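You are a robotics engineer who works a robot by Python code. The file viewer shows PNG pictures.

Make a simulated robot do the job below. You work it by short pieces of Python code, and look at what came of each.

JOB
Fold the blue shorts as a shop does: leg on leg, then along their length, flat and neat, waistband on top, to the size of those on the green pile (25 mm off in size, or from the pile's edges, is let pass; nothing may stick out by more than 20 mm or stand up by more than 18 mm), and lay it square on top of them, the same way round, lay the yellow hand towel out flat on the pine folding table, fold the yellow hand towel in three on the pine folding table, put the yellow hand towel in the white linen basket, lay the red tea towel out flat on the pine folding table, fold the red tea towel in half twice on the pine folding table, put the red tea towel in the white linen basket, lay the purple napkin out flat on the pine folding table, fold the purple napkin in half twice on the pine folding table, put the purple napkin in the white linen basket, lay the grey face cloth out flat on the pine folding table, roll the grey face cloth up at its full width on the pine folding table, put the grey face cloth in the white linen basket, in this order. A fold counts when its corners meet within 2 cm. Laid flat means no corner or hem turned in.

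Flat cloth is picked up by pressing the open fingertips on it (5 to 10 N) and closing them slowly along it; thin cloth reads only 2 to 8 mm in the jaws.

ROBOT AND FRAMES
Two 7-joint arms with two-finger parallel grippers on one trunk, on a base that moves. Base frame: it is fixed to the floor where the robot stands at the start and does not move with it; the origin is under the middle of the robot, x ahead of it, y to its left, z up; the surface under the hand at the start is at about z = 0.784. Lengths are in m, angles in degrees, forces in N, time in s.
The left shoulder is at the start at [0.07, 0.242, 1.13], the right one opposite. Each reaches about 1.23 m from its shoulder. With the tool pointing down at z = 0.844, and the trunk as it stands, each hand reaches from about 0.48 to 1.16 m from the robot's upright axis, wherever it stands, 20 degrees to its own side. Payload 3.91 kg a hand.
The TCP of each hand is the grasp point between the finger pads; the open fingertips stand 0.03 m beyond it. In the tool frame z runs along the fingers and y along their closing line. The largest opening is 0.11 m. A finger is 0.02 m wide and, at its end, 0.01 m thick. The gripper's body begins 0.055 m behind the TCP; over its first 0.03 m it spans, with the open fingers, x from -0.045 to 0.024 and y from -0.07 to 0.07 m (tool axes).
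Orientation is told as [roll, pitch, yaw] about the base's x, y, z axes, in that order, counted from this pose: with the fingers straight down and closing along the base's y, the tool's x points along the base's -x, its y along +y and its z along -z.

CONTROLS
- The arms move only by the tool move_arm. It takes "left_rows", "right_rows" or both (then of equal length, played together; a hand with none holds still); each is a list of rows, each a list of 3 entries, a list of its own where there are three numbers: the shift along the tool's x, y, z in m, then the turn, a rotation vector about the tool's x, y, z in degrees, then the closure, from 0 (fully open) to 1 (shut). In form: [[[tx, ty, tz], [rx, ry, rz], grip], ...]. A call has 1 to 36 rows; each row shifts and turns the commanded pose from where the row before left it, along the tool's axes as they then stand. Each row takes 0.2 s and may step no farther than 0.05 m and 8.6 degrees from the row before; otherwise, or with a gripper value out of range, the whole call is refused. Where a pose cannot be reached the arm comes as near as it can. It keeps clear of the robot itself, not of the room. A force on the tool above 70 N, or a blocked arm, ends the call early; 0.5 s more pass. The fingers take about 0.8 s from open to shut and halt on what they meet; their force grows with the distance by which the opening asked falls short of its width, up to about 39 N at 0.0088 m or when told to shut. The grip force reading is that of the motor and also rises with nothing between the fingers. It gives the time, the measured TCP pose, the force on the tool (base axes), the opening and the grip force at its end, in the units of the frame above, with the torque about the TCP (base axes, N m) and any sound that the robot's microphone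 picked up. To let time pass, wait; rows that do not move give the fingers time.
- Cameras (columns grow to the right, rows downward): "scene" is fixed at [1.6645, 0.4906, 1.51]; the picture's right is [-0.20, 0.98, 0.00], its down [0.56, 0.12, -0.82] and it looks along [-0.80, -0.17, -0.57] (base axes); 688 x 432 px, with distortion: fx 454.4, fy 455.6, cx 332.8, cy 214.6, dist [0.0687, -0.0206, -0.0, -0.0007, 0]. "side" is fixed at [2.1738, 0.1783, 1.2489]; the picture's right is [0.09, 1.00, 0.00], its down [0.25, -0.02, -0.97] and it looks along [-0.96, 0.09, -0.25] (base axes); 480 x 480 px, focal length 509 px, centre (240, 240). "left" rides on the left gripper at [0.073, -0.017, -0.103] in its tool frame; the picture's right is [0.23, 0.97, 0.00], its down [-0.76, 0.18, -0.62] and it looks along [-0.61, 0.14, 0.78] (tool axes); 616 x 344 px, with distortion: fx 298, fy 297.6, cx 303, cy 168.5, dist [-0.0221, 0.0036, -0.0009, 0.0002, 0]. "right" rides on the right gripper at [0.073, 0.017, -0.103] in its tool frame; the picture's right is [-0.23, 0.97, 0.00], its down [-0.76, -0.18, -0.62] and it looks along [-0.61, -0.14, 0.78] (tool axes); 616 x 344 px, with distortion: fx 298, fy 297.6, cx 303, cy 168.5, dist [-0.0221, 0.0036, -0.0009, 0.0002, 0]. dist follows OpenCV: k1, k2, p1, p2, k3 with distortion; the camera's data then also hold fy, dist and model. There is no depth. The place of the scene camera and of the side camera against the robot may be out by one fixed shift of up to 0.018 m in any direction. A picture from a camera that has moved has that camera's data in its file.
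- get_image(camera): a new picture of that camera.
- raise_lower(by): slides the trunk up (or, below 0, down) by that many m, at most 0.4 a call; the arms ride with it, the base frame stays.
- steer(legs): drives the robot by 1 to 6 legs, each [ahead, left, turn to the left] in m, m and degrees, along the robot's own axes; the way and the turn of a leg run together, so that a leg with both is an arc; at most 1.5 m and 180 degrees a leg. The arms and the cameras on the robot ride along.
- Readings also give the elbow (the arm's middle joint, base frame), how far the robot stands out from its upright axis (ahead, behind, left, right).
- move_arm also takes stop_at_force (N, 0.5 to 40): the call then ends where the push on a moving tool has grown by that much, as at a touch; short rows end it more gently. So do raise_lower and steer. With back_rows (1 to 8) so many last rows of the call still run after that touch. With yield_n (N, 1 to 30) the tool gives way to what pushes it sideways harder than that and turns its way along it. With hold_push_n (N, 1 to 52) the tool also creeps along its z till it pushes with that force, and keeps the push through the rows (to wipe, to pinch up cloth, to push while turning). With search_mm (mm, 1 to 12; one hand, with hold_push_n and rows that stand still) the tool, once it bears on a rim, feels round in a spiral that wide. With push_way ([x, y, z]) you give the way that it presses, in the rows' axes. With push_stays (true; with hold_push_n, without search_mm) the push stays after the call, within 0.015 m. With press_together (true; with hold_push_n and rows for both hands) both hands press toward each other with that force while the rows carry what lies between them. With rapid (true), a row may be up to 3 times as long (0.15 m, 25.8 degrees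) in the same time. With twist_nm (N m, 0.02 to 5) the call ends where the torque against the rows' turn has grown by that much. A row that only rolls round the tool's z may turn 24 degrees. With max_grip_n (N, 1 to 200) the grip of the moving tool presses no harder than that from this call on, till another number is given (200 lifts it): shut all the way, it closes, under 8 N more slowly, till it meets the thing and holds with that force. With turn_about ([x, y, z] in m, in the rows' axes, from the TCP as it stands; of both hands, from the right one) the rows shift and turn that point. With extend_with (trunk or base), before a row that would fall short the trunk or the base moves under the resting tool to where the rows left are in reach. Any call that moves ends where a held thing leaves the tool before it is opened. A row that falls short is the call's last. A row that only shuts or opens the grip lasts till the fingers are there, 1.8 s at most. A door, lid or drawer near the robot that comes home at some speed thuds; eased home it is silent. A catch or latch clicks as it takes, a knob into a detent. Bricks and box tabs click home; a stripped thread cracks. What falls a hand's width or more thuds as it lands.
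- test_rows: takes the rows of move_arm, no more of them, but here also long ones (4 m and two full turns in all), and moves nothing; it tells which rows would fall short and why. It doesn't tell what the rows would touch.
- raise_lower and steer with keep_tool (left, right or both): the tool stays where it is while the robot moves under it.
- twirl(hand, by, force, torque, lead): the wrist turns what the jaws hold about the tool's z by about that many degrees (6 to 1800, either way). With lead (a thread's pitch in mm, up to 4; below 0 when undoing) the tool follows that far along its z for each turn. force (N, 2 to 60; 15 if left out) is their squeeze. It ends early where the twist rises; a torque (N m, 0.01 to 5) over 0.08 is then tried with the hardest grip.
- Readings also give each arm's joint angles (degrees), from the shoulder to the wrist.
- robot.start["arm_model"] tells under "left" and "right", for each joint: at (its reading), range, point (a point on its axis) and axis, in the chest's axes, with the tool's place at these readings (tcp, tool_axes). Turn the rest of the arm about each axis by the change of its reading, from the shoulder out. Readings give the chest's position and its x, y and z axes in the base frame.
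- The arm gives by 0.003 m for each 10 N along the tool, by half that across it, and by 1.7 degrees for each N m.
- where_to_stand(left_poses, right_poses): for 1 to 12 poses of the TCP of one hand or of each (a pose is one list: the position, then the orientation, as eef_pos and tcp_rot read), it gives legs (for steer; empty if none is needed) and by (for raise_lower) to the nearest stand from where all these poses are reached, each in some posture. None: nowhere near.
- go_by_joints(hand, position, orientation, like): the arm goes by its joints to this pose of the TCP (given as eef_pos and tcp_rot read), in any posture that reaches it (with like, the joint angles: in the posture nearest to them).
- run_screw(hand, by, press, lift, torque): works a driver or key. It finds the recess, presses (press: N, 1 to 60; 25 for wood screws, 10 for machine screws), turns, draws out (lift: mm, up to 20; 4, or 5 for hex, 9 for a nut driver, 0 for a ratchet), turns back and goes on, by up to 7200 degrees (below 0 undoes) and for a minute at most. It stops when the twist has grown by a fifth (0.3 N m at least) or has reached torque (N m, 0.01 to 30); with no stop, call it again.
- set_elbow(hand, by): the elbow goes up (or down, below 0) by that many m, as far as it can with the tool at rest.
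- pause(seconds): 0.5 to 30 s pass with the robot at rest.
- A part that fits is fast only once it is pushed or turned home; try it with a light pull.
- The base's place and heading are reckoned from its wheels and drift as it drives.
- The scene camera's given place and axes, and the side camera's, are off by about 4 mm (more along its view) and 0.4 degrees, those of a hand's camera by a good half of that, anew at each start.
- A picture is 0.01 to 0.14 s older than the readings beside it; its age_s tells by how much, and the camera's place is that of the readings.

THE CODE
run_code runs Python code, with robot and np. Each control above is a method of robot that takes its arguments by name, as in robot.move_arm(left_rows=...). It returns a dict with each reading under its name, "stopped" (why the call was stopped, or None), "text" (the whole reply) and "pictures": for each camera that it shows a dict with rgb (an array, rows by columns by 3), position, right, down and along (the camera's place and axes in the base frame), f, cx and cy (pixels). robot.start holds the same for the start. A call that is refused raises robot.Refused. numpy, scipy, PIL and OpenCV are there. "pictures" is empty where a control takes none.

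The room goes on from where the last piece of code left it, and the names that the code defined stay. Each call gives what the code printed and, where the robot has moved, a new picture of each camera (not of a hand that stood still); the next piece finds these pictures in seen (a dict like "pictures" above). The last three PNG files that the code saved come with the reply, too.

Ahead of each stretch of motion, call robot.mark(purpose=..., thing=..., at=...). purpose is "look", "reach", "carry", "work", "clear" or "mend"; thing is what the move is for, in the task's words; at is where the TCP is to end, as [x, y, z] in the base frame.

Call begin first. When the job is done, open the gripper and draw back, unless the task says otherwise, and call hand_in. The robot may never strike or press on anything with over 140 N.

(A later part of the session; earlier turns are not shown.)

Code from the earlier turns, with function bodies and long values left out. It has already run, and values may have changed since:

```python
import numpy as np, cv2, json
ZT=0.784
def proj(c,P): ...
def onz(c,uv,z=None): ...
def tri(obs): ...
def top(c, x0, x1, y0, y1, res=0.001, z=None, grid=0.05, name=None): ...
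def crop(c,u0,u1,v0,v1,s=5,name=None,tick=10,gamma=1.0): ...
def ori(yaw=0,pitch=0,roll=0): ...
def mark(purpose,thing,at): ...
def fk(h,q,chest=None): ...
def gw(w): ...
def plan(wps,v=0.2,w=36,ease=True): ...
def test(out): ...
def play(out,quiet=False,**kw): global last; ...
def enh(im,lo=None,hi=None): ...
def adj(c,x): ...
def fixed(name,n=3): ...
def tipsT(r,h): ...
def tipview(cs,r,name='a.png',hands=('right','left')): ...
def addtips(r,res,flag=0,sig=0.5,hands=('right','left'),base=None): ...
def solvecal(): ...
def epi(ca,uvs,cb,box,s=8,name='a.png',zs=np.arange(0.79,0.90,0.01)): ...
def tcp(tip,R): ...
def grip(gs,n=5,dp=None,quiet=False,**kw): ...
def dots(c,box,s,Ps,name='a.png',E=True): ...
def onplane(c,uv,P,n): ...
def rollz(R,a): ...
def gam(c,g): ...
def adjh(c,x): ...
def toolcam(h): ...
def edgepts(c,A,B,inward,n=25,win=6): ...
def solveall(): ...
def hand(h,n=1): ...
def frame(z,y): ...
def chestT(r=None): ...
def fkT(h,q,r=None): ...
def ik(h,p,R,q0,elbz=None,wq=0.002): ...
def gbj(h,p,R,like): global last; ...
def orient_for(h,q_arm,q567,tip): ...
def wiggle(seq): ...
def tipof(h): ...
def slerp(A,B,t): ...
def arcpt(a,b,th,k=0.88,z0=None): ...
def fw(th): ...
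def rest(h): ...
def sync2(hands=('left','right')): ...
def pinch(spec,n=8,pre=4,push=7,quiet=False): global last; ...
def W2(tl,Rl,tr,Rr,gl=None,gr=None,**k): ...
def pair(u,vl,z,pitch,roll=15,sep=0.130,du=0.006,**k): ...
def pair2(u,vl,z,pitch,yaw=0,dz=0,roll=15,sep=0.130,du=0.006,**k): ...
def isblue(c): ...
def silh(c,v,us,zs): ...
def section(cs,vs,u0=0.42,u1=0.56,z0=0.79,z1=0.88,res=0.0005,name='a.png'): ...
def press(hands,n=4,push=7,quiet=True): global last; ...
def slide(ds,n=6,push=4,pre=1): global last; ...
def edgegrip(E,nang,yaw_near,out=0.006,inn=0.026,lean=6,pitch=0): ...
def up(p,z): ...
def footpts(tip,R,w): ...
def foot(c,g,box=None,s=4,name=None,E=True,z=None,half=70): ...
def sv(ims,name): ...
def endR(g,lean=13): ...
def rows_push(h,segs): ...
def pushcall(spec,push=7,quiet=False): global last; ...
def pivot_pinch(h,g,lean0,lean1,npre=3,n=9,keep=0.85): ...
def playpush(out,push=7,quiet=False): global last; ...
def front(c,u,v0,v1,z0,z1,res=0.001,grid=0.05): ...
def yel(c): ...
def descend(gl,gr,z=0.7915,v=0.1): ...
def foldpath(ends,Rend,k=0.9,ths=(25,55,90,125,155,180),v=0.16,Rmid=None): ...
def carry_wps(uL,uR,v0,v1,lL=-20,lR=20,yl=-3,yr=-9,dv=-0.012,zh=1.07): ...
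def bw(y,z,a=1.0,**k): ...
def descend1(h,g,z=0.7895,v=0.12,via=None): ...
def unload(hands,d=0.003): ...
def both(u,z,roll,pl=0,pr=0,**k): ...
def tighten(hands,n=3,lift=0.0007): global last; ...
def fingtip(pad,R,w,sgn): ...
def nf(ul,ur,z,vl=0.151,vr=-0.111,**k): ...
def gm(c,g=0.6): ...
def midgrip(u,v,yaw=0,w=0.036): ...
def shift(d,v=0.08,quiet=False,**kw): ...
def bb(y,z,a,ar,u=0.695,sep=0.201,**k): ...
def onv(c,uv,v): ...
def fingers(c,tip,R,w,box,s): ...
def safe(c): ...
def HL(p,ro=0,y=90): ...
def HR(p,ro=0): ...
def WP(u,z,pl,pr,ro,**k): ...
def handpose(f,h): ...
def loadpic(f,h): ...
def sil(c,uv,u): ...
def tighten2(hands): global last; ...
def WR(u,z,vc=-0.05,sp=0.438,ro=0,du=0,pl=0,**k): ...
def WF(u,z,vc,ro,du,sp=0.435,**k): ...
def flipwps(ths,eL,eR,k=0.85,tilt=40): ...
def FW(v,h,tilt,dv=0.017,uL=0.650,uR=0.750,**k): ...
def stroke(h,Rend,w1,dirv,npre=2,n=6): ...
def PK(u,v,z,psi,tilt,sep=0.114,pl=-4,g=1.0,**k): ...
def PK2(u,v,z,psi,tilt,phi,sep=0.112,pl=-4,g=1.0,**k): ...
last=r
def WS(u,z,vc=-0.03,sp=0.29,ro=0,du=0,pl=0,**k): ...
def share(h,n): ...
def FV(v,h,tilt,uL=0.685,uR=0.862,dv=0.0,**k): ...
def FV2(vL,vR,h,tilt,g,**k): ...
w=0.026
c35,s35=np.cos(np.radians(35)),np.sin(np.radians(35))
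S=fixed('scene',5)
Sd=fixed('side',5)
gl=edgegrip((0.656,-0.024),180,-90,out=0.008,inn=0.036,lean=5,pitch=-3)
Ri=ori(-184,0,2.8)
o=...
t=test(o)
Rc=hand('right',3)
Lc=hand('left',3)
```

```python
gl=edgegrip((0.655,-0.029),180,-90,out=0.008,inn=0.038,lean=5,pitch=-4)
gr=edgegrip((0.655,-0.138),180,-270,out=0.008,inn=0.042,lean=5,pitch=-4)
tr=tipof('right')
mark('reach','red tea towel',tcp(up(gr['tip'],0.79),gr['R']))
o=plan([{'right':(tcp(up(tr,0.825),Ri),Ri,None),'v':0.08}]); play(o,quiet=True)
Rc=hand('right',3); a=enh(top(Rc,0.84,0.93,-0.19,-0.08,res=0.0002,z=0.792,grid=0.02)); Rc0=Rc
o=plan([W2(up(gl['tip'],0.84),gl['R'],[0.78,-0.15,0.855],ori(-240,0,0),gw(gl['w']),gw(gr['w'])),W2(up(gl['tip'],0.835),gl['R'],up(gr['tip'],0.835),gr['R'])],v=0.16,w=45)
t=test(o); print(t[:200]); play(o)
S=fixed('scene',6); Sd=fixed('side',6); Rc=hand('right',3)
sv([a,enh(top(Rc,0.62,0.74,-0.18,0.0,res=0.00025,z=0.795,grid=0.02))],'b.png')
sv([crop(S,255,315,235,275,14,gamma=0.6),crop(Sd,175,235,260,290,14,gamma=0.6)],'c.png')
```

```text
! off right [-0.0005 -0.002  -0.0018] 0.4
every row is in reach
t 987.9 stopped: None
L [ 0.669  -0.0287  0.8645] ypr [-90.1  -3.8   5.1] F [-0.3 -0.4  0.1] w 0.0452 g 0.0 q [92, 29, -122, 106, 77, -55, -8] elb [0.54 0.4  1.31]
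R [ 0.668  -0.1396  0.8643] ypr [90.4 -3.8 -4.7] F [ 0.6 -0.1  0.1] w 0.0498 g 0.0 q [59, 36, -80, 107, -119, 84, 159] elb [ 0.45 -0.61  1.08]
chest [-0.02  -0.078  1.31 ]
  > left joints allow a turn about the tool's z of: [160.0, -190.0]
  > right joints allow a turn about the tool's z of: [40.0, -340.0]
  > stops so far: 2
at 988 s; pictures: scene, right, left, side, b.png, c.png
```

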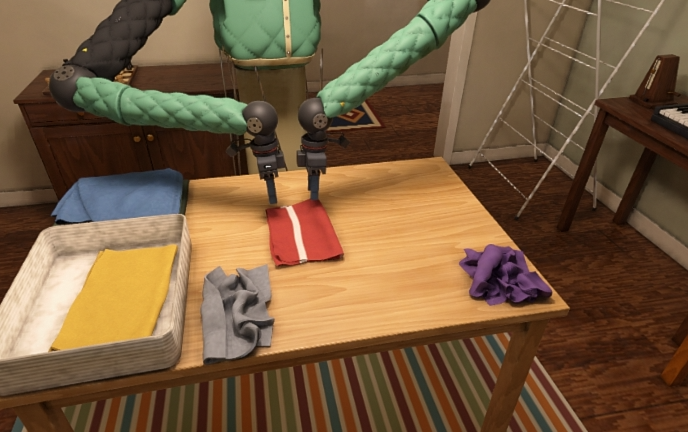

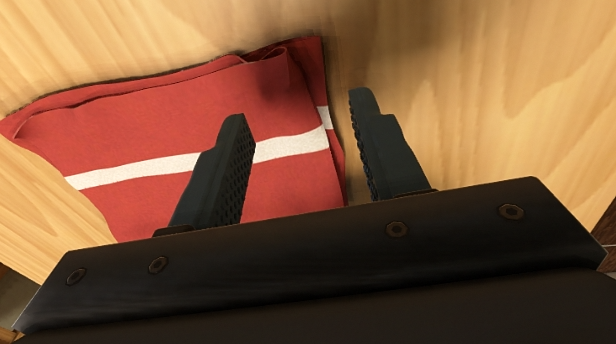

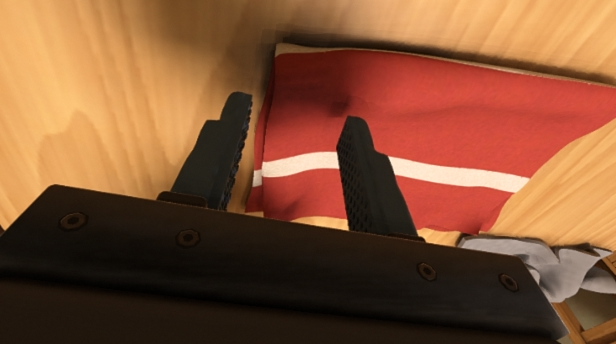

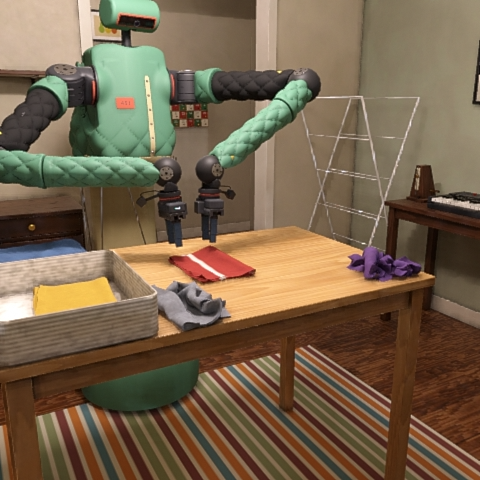

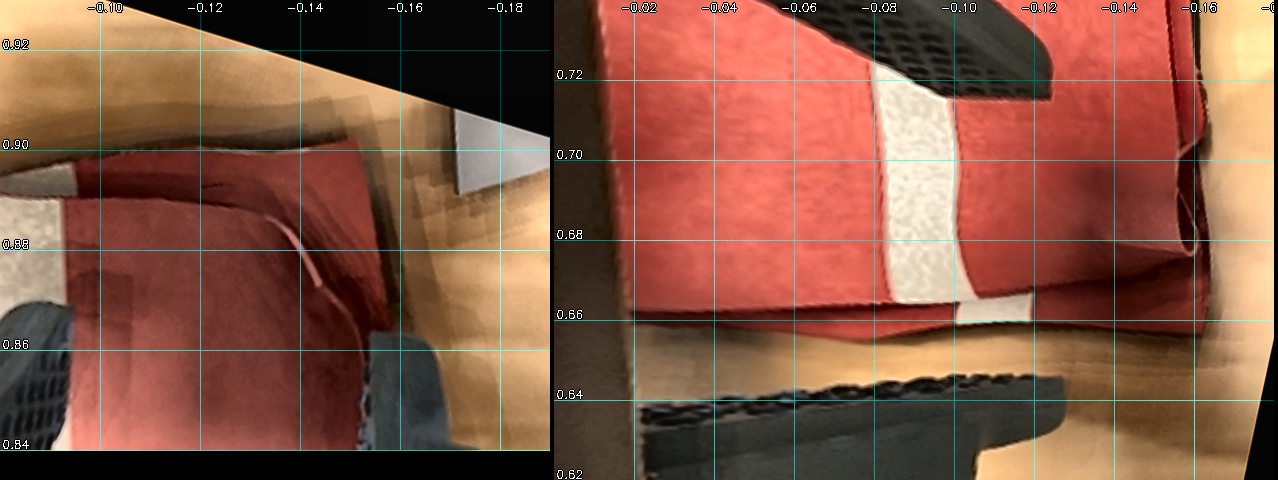

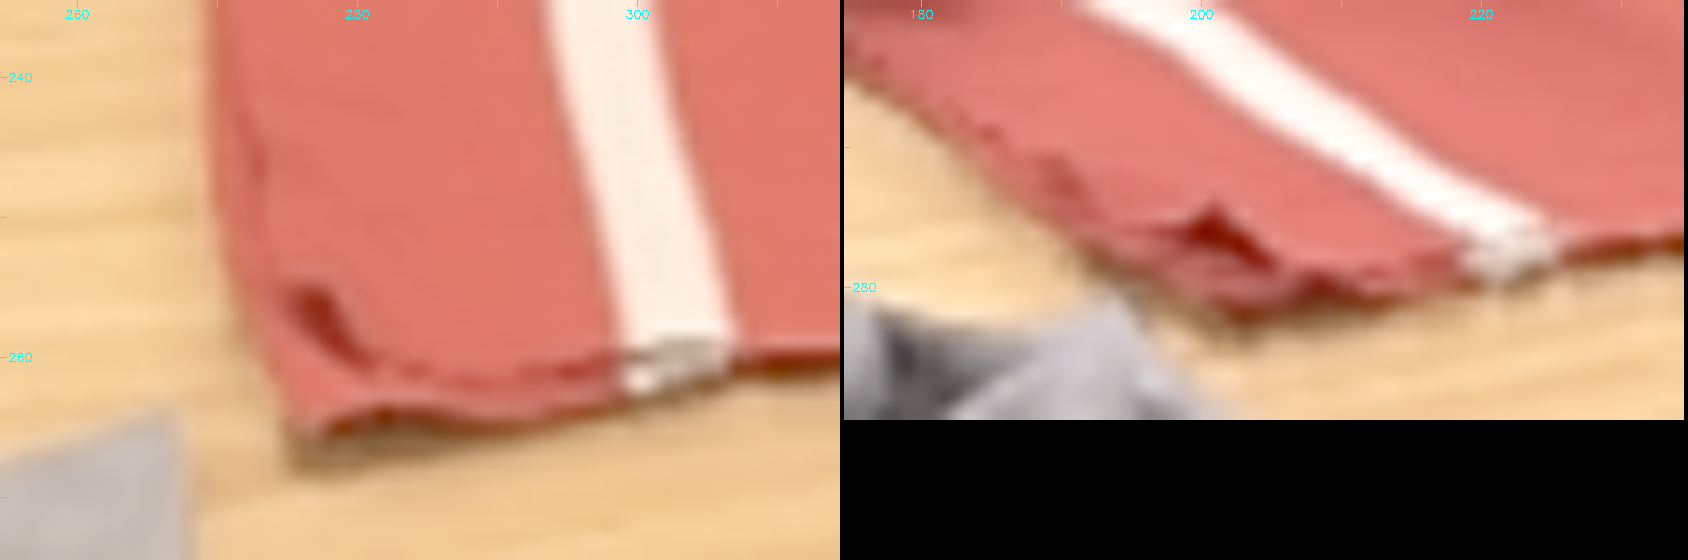

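```python
print('L4',tri([(S,(276.5,255)),(Sd,(201,274))]),'L3',tri([(S,(277,265.5)),(Sd,(203,282.5))]))
sync2()
Ri=ori(-225,0,0)
mark('work','red tea towel',tcp([0.879,-0.143,0.788],Ri))
o=plan([{'right':(tcp([0.80,-0.125,0.845],ori(-240,0,0)),ori(-240,0,0),1.0)},{'right':(tcp([0.856,-0.117,0.81],Ri),Ri,1.0)},{'right':(tcp([0.860,-0.121,0.7945],Ri),Ri,1.0),'v':0.05},{'right':(tcp([0.878,-0.142,0.7935],Ri),Ri,1.0),'v':0.04}],v=0.16,w=45)
t=test(o); print(t[:200]); play(o,quiet=True)
press(['right'],n=12,push=28)
Rc=hand('right',2); a=crop(Rc,220,400,30,160,5,gamma=0.7)
sync2(['right']); tr=tipof('right')
o=plan([{'right':(tcp(up(tr,0.835),Ri),Ri,1.0),'v':0.08}]); play(o,quiet=True)
S=fixed('scene',6); Sd=fixed('side',6); Rc=hand('right',3)
sv([a,crop(Rc,220,400,10,140,5,gamma=0.7)],'b.png')
sv([crop(S,255,315,235,275,14,gamma=0.6),crop(Sd,175,235,260,290,14,gamma=0.6)],'c.png')
```

```text
L4 (array([ 0.87983189, -0.14439447,  0.80541259]), [[0.3, 0.2], [-0.3, -0.2]]) L3 (array([ 0.89583053, -0.14575042,  0.7866581 ]), [[0.2, 0.2], [-0.3, -0.2]])
every row is in reach
  ! off right [ 0.0011 -0.0022  0.0005] 0.3
[('right', array([ 0.8794, -0.145 ,  0.7878]), array([-5.7, -2.8, 28.5]))]
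  ! off right [-0.0009  0.0011 -0.0114] 0.3
at 995 s; pictures: scene, right, side, b.png, c.png
```

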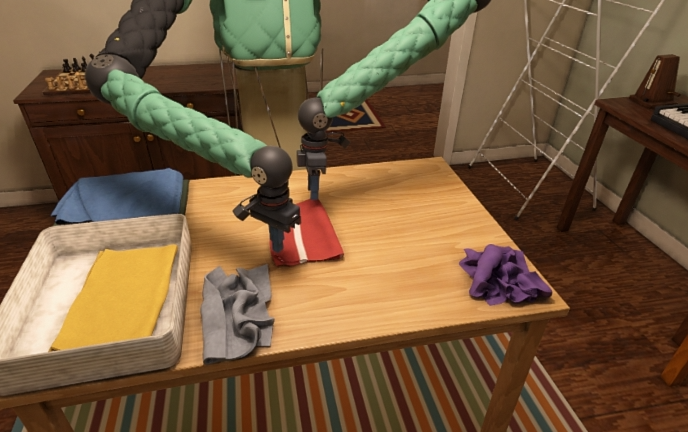

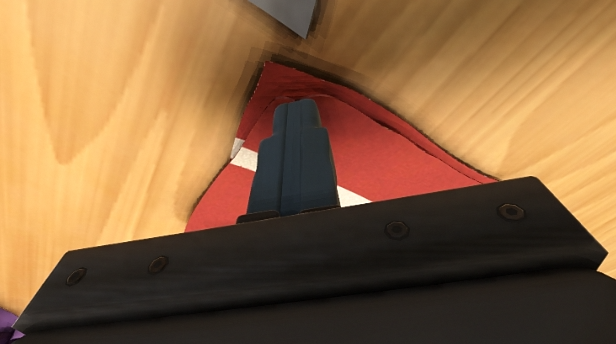

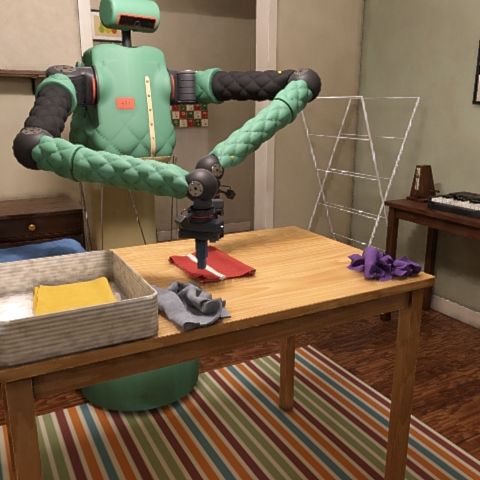

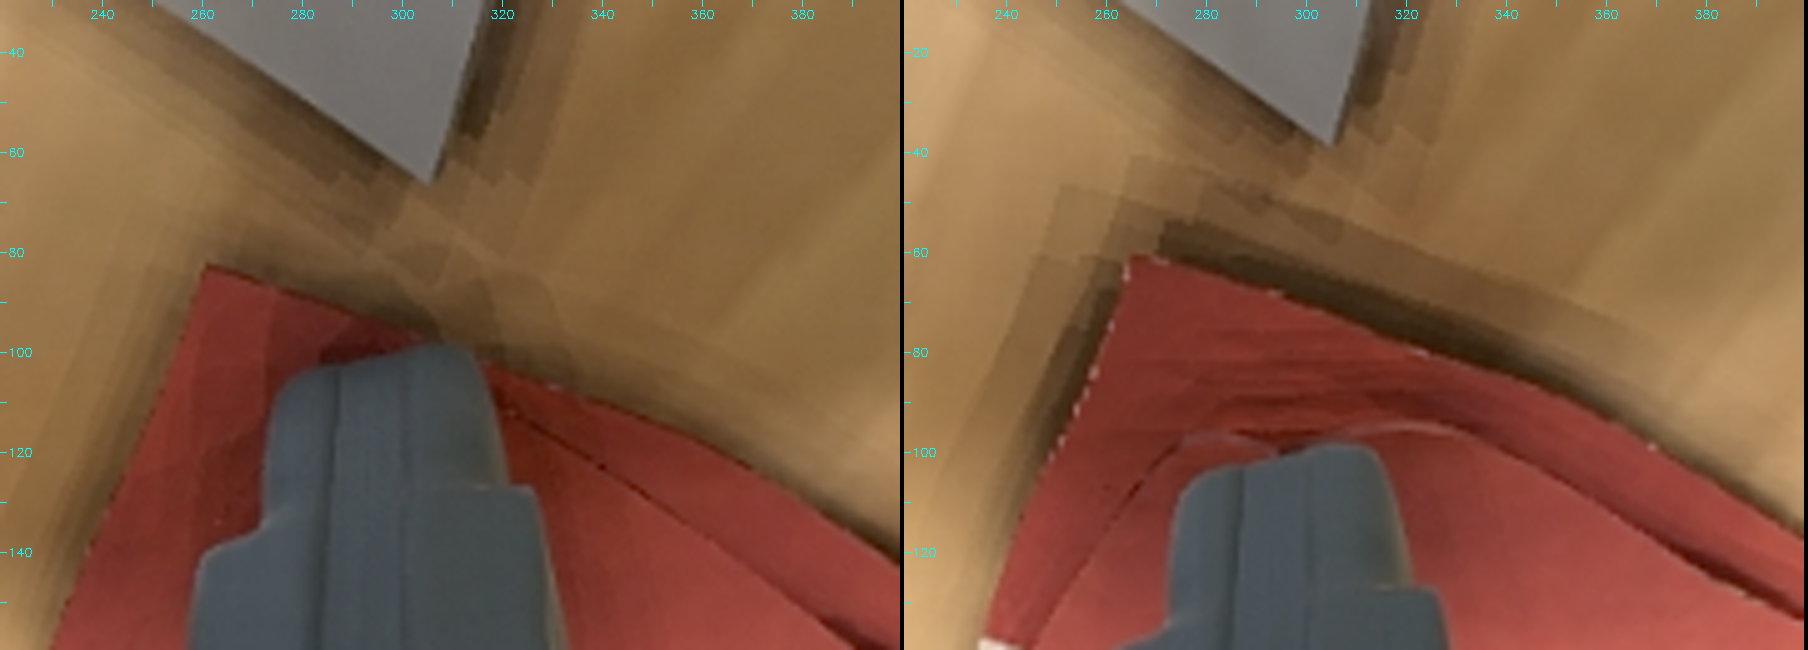

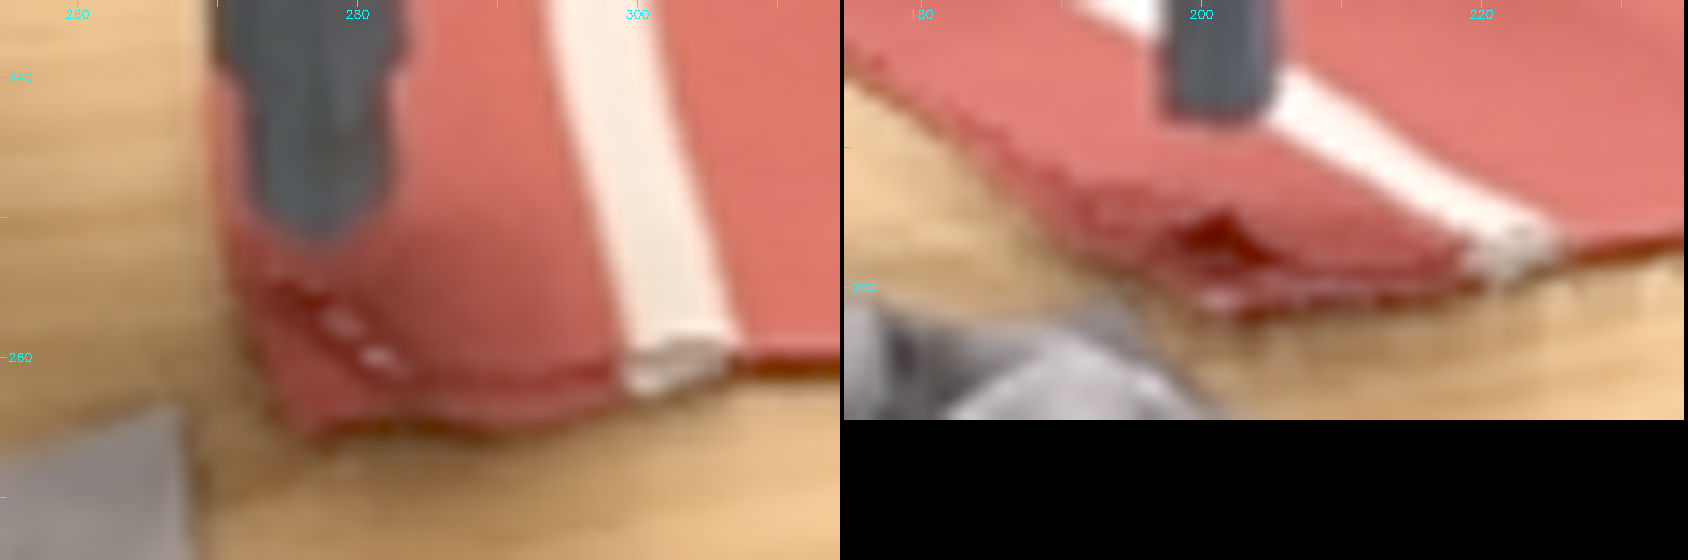

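```python
sync2(['right'])
Re=ori(-292,0,0)
mark('mend','red tea towel',tcp([0.878,-0.143,0.795],Re))
o=plan([{'right':(tcp([0.878,-0.143,0.828],Re),Re,gw(0.026))}],v=0.1,w=45)
t=test(o); print(t[:200]); play(o)
S=fixed('scene',6); Sd=fixed('side',6); Rc=hand('right',3)
sv([crop(Rc,220,400,20,170,5,gamma=0.7),enh(top(Rc,0.84,0.93,-0.19,-0.09,res=0.00015,z=0.79,grid=0.02))],'b.png')
```

```text
every row is in reach
t 997.3 stopped: None
L [ 0.6704 -0.0281  0.8649] ypr [-90.1  -3.8   5.1] F [0.2 0.2 0.7] w 0.0452 g 0.0 q [92, 29, -122, 107, 77, -55, -8] elb [0.54 0.4  1.31]
R [ 0.8767 -0.1451  0.8588] ypr [68.   0.1 -0.3] F [-0.2 -0.1  0.8] w 0.0263 g 0.0 q [64, 22, -76, 72, -113, 86, 160] elb [ 0.52 -0.49  1.09]
chest [-0.02  -0.076  1.309]
  > right joints allow a turn about the tool's z of: [10.0, -330.0]
  > stops so far: 2
  ! off right [-0.0013 -0.0021  0.0008] 0.3
at 997 s; pictures: scene, right, side, b.png
```

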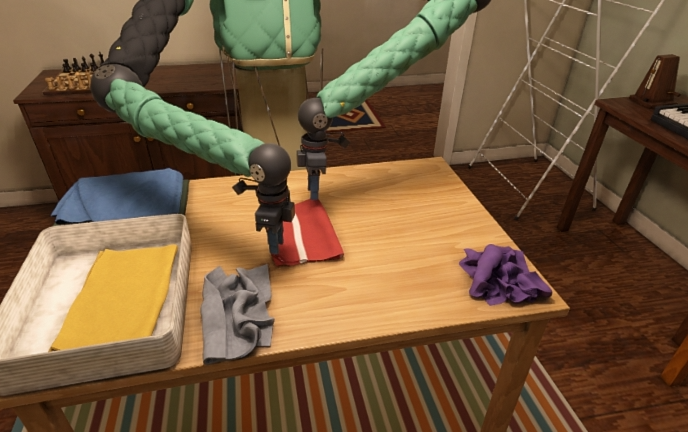

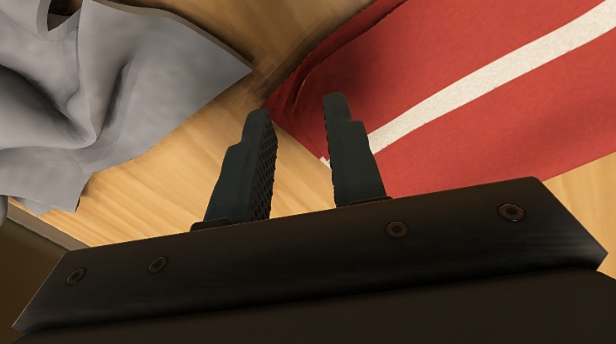

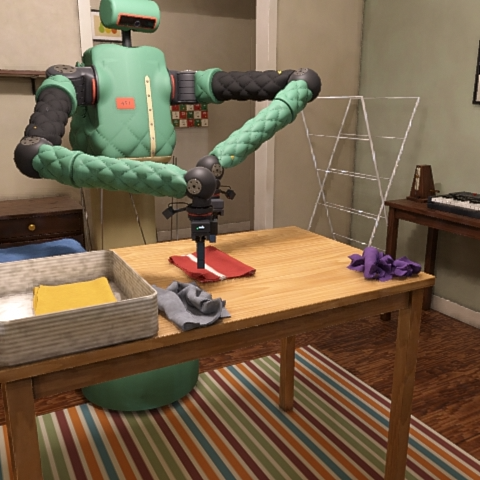

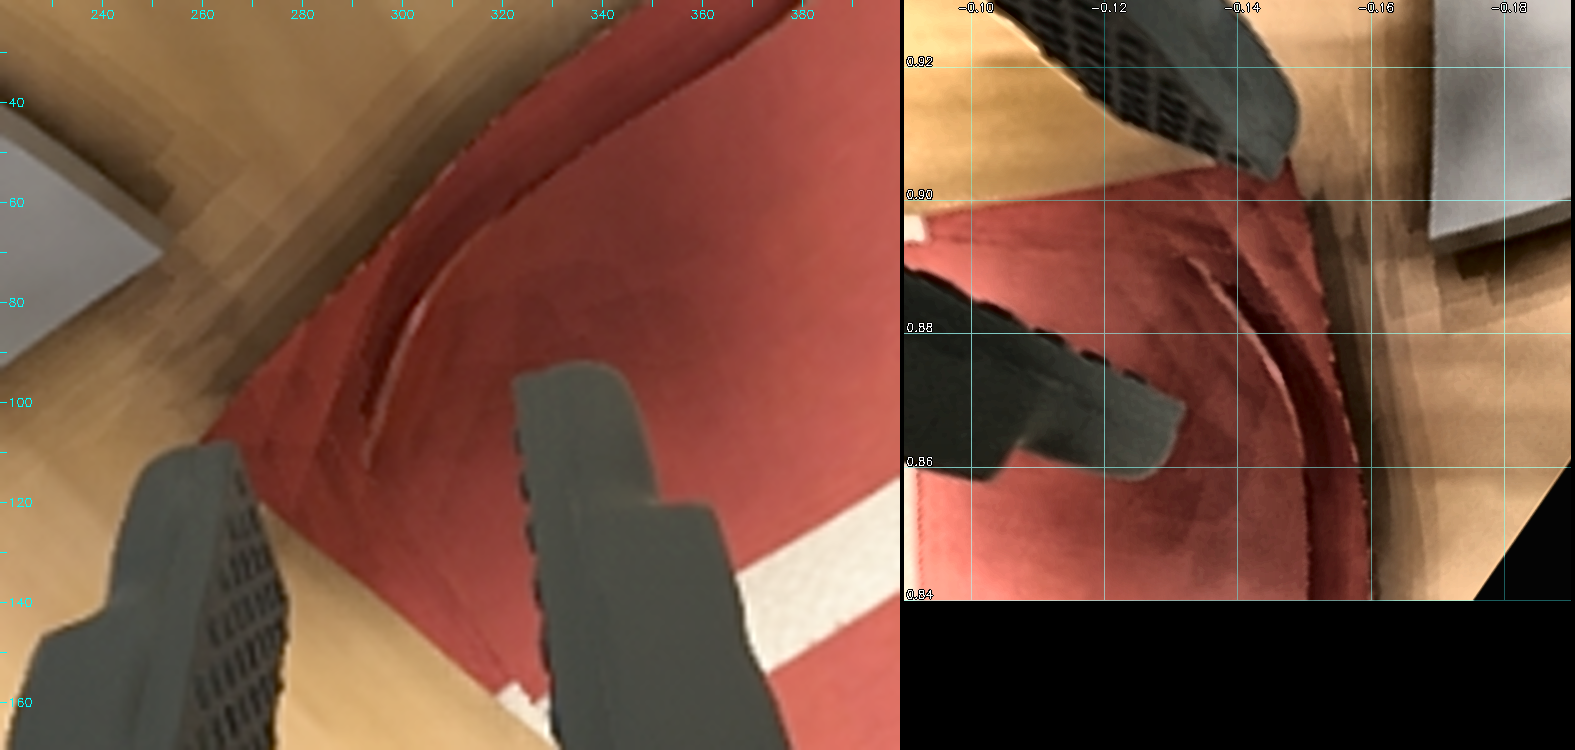

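```python
P4,e=tri([(Rc,(293,113)),(Sd,(201.5,274)),(Rc0,tuple(proj(Rc0,np.array([0.873,-0.1437,0.792]))))]); print(P4,e)
sync2(['right'])
c=np.array([P4[0]-0.001,P4[1]+0.001,0.7955])
o=plan([{'right':(tcp(c,Re),Re,None),'v':0.05},{'right':(None,None,1.0),'n':4}],v=0.05); play(o)
o=plan([{'right':(tcp(c+[0.013,-0.006,0.0],Re),Re,1.0),'v':0.03},{'right':(None,None,gw(0.018)),'n':3},{'right':(tcp(c+[0.013,-0.006,0.032],Re),Re,None)}],v=0.06)
if last['right_grip_width']>0.0008:
    play(o)
S=fixed('scene',6); Sd=fixed('side',6); Rc=hand('right',3)
sv([crop(Rc,220,400,20,170,5,gamma=0.7),enh(top(Rc,0.84,0.93,-0.19,-0.09,res=0.00015,z=0.79,grid=0.02))],'b.png')
sv([crop(S,255,315,235,275,14,gamma=0.6),crop(Sd,175,235,260,290,14,gamma=0.6)],'c.png')
```

```text
[ 0.88270925 -0.14270471  0.808264  ] [[0.8, -5.4], [0.2, -1.0], [-3.0, -4.4]]
t 1000.5 stopped: None
L [ 0.6705 -0.028   0.8648] ypr [-90.1  -3.8   5.1] F [ 0.1 -0.2  0.1] w 0.0452 g 0.1 q [92, 29, -122, 107, 77, -55, -8] elb [0.54 0.4  1.31]
R [ 0.8823 -0.1411  0.8255] ypr [68.1  0.1  0.3] F [-0.1  0.4  0.7] w 0.0014 g 38.6 q [63, 21, -77, 69, -114, 84, 158] elb [ 0.52 -0.48  1.08]
chest [-0.02  -0.076  1.309]
  > right joints allow a turn about the tool's z of: [10.0, -330.0]
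  > stops so far: 2
t 1003.2 stopped: None
L [ 0.6705 -0.028   0.8648] ypr [-90.1  -3.8   5.1] F [ 0.4  0.1 -0.7] w 0.0452 g 0.1 q [92, 29, -122, 107, 77, -55, -8] elb [0.54 0.4  1.31]
R [ 0.8958 -0.1482  0.8586] ypr [68.   0.1  0.2] F [ 0.1  0.5 -0.8] w 0.0183 g 0.0 q [65, 21, -76, 69, -113, 86, 158] elb [ 0.53 -0.48  1.1 ]
chest [-0.02  -0.076  1.309]
  > right joints allow a turn about the tool's z of: [40.0, -330.0]
  > stops so far: 2
at 1003 s; pictures: scene, right, side, b.png, c.png
```

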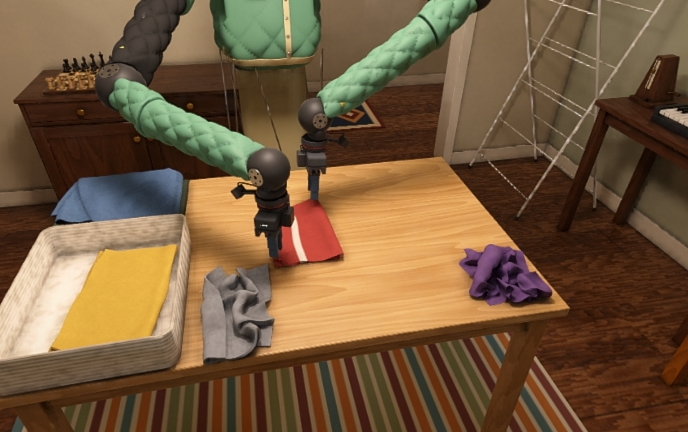

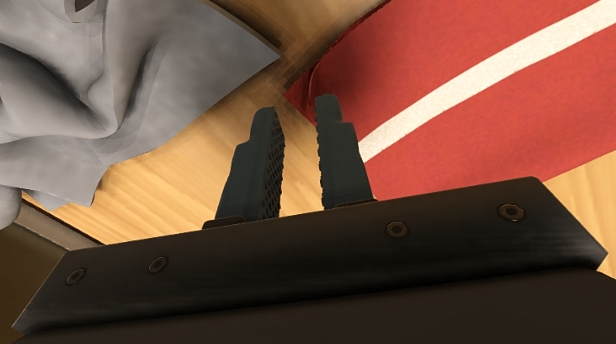

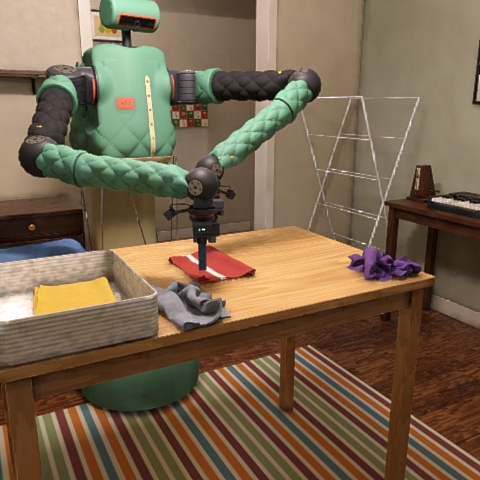

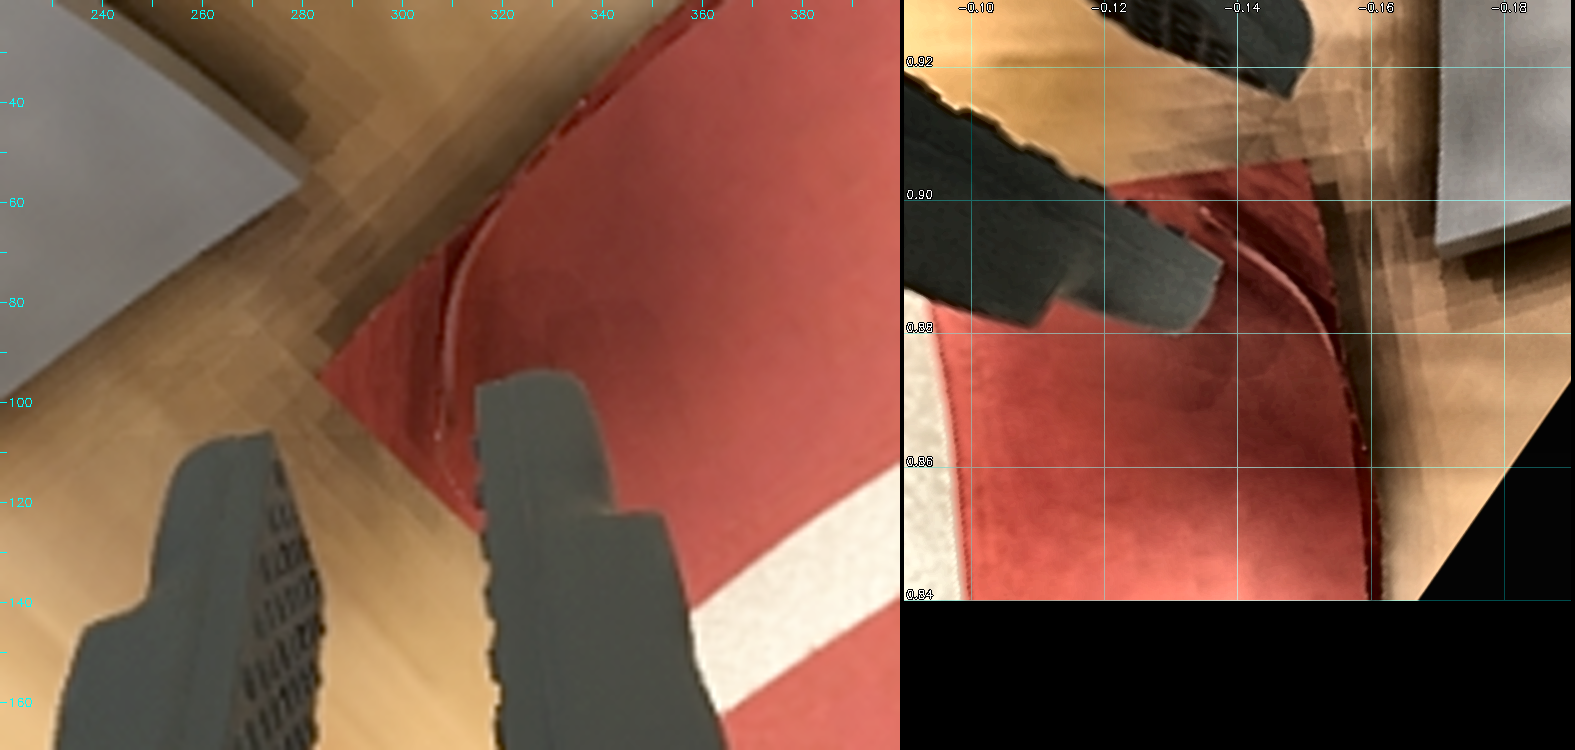

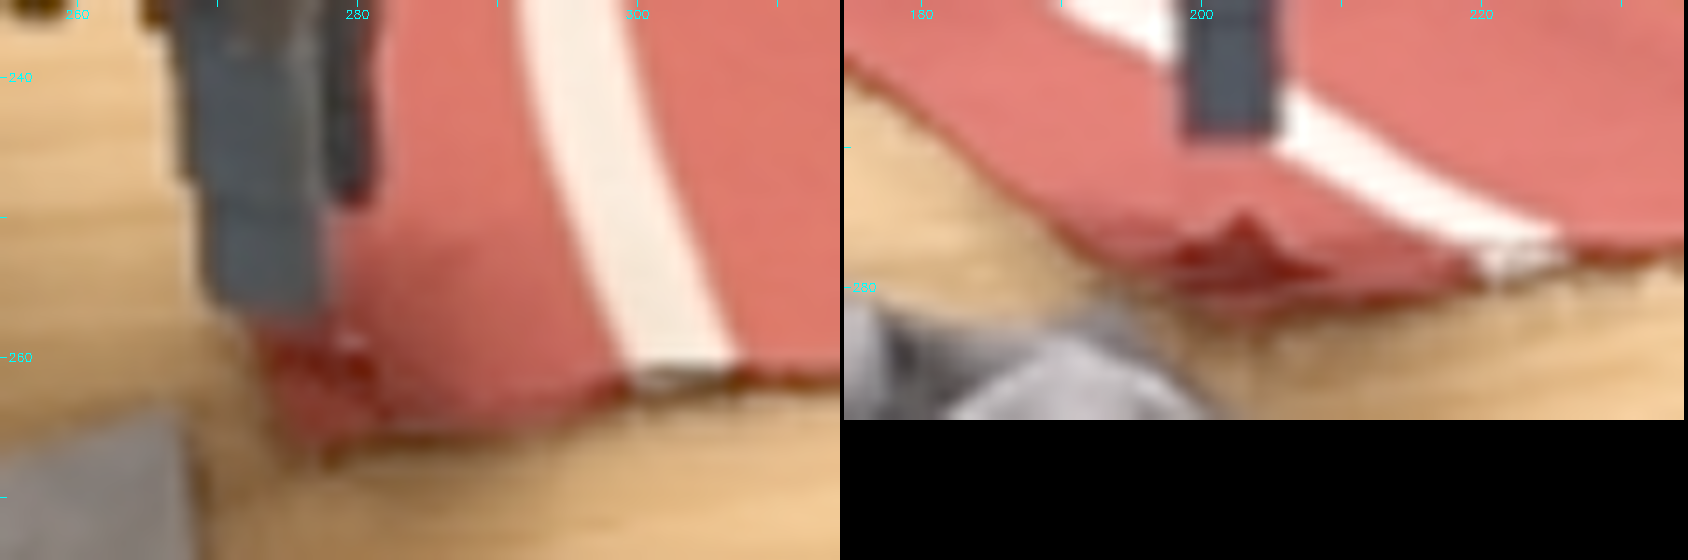

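```python
gl=edgegrip((0.655,-0.028),180,-90,out=0.008,inn=0.040,lean=4.5,pitch=-4)
gr=edgegrip((0.657,-0.136),180,-270,out=0.008,inn=0.046,lean=4.5,pitch=-4)
mark('reach','red tea towel',tcp(up(gr['tip'],0.79),gr['R']))
o=plan([W2(up(gl['tip'],0.835),gl['R'],[0.82,-0.143,0.85],ori(-284,0,0),gw(gl['w']),gw(0.035)),W2(up(gl['tip'],0.835),gl['R'],up(gr['tip'],0.835),gr['R'],None,gw(gr['w']))],v=0.18,w=45)
t=test(o); print(t[:200]); play(o)
S=fixed('scene',6); Sd=fixed('side',6); Rc=hand('right',3); Lc=hand('left',3)
sv([enh(top(Lc,0.62,0.74,-0.13,0.03,res=0.00025,z=0.795,grid=0.02)),enh(top(Rc,0.62,0.74,-0.18,-0.02,res=0.00025,z=0.795,grid=0.02))],'b.png')
sv([crop(S,255,350,195,275,8,gamma=0.7),crop(Sd,165,265,240,290,8,gamma=0.7)],'c.png')
```

```text
every row is in reach
t 1005.9 stopped: None
L [ 0.671  -0.0257  0.8642] ypr [-90.1  -4.3   4.7] F [ 0.3 -0.1  0.6] w 0.0483 g 0.1 q [92, 29, -122, 106, 78, -55, -9] elb [0.54 0.4  1.31]
R [ 0.6719 -0.1395  0.8668] ypr [90.3 -4.  -4. ] F [-0.5 -0.  -0.3] w 0.0543 g 0.1 q [59, 36, -80, 107, -118, 84, 159] elb [ 0.46 -0.6   1.08]
chest [-0.021 -0.077  1.309]
  > left joints allow a turn about the tool's z of: [160.0, -190.0]
  > right joints allow a turn about the tool's z of: [40.0, -340.0]
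  > stops so far: 2
  ! off right [-0.0017 -0.0014  0.002 ] 0.6
at 1006 s; pictures: scene, right, left, side, b.png, c.png
```

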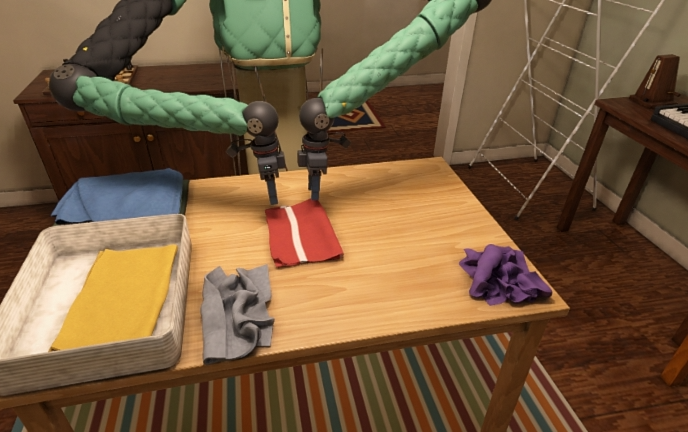

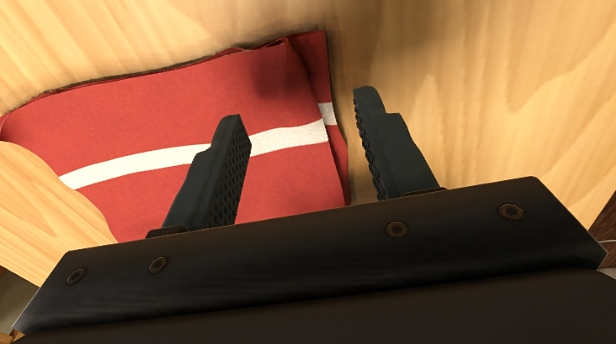

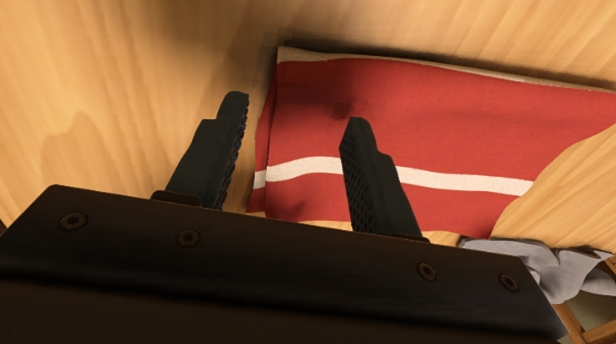

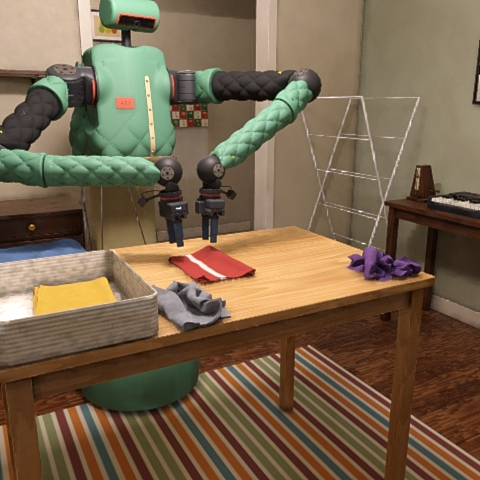

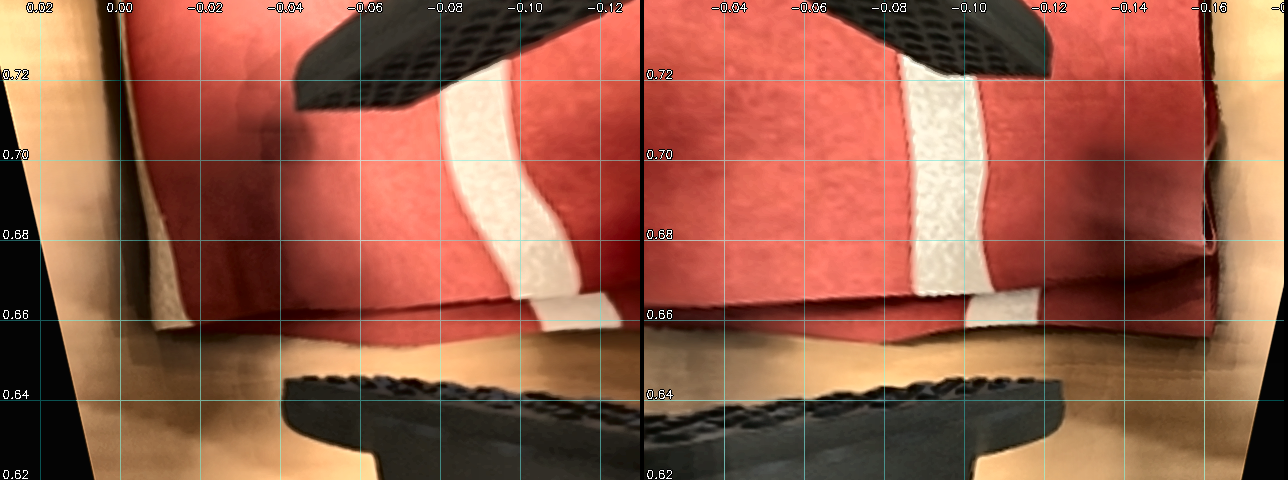

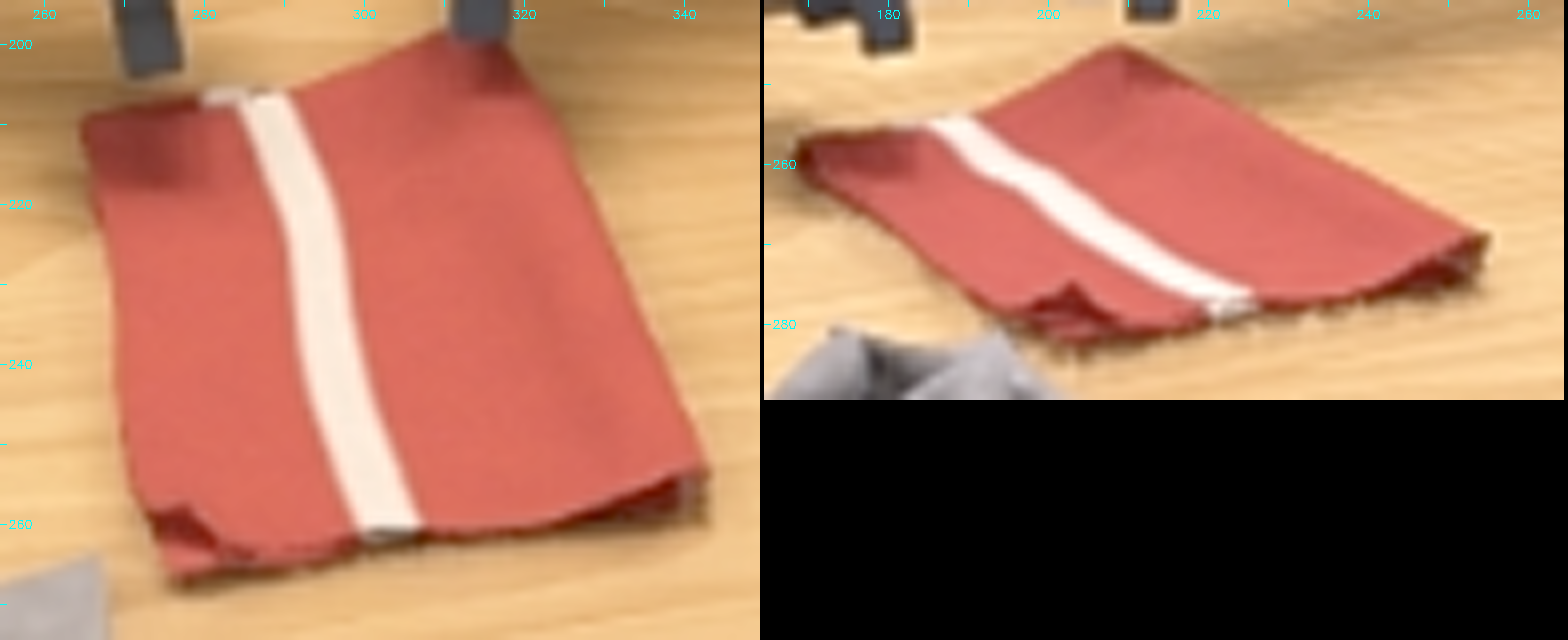

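```python
sync2()
o=descend(gl,gr,z=0.790); play(o,quiet=True)
press(['left','right'],n=3,push=8)
print([round(share(h,np.array([-1.,0,0])),4) for h in('left','right')])
Rc=hand('right',2); Lc=hand('left',2)
sv([crop(Lc,200,420,20,200,4,gamma=0.7),crop(Rc,200,420,20,200,4,gamma=0.7)],'a.png')
pl=pivot_pinch('left',gl,4.2,6,npre=1,n=10,keep=0.85); pr=pivot_pinch('right',gr,4.0,6,npre=1,n=10,keep=0.85)
r=playpush({'left':pl,'right':pr},push=8)
Rc=hand('right',2); Lc=hand('left',2)
sv([crop(Lc,200,420,20,200,4,gamma=0.7),crop(Rc,200,420,20,200,4,gamma=0.7)],'b.png')
```

```text
[('left', array([ 0.6726, -0.0269,  0.7871]), array([-0.2, -0.6,  4.7])), ('right', array([ 0.6778, -0.1375,  0.7874]), array([-1.9,  0. ,  9.3]))]
[np.float64(0.0033), np.float64(0.0217)]
t 1011.2 stopped: None
L [ 0.6895 -0.0248  0.8164] ypr [-90.   -4.3   6.1] F [-0.6 -2.6  6.6] w 0.0051 g 32.0 q [88, 28, -123, 102, 74, -52, -9] elb [0.55 0.39 1.27]
R [ 0.699  -0.1383  0.8185] ypr [90.4 -4.4 -6.3] F [-2.3  0.7  6.2] w 0.0122 g 37.4 q [57, 34, -81, 101, -122, 79, 156] elb [ 0.45 -0.59  1.06]
chest [-0.022 -0.077  1.312]
  > left joints allow a turn about the tool's z of: [160.0, -190.0]
  > right joints allow a turn about the tool's z of: [50.0, -340.0]
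  > stops so far: 2
left tip [ 0.6927 -0.0271  0.7867]
right tip [ 0.7023 -0.136   0.7888]
at 1011 s; pictures: scene, right, left, side, a.png, b.png
```

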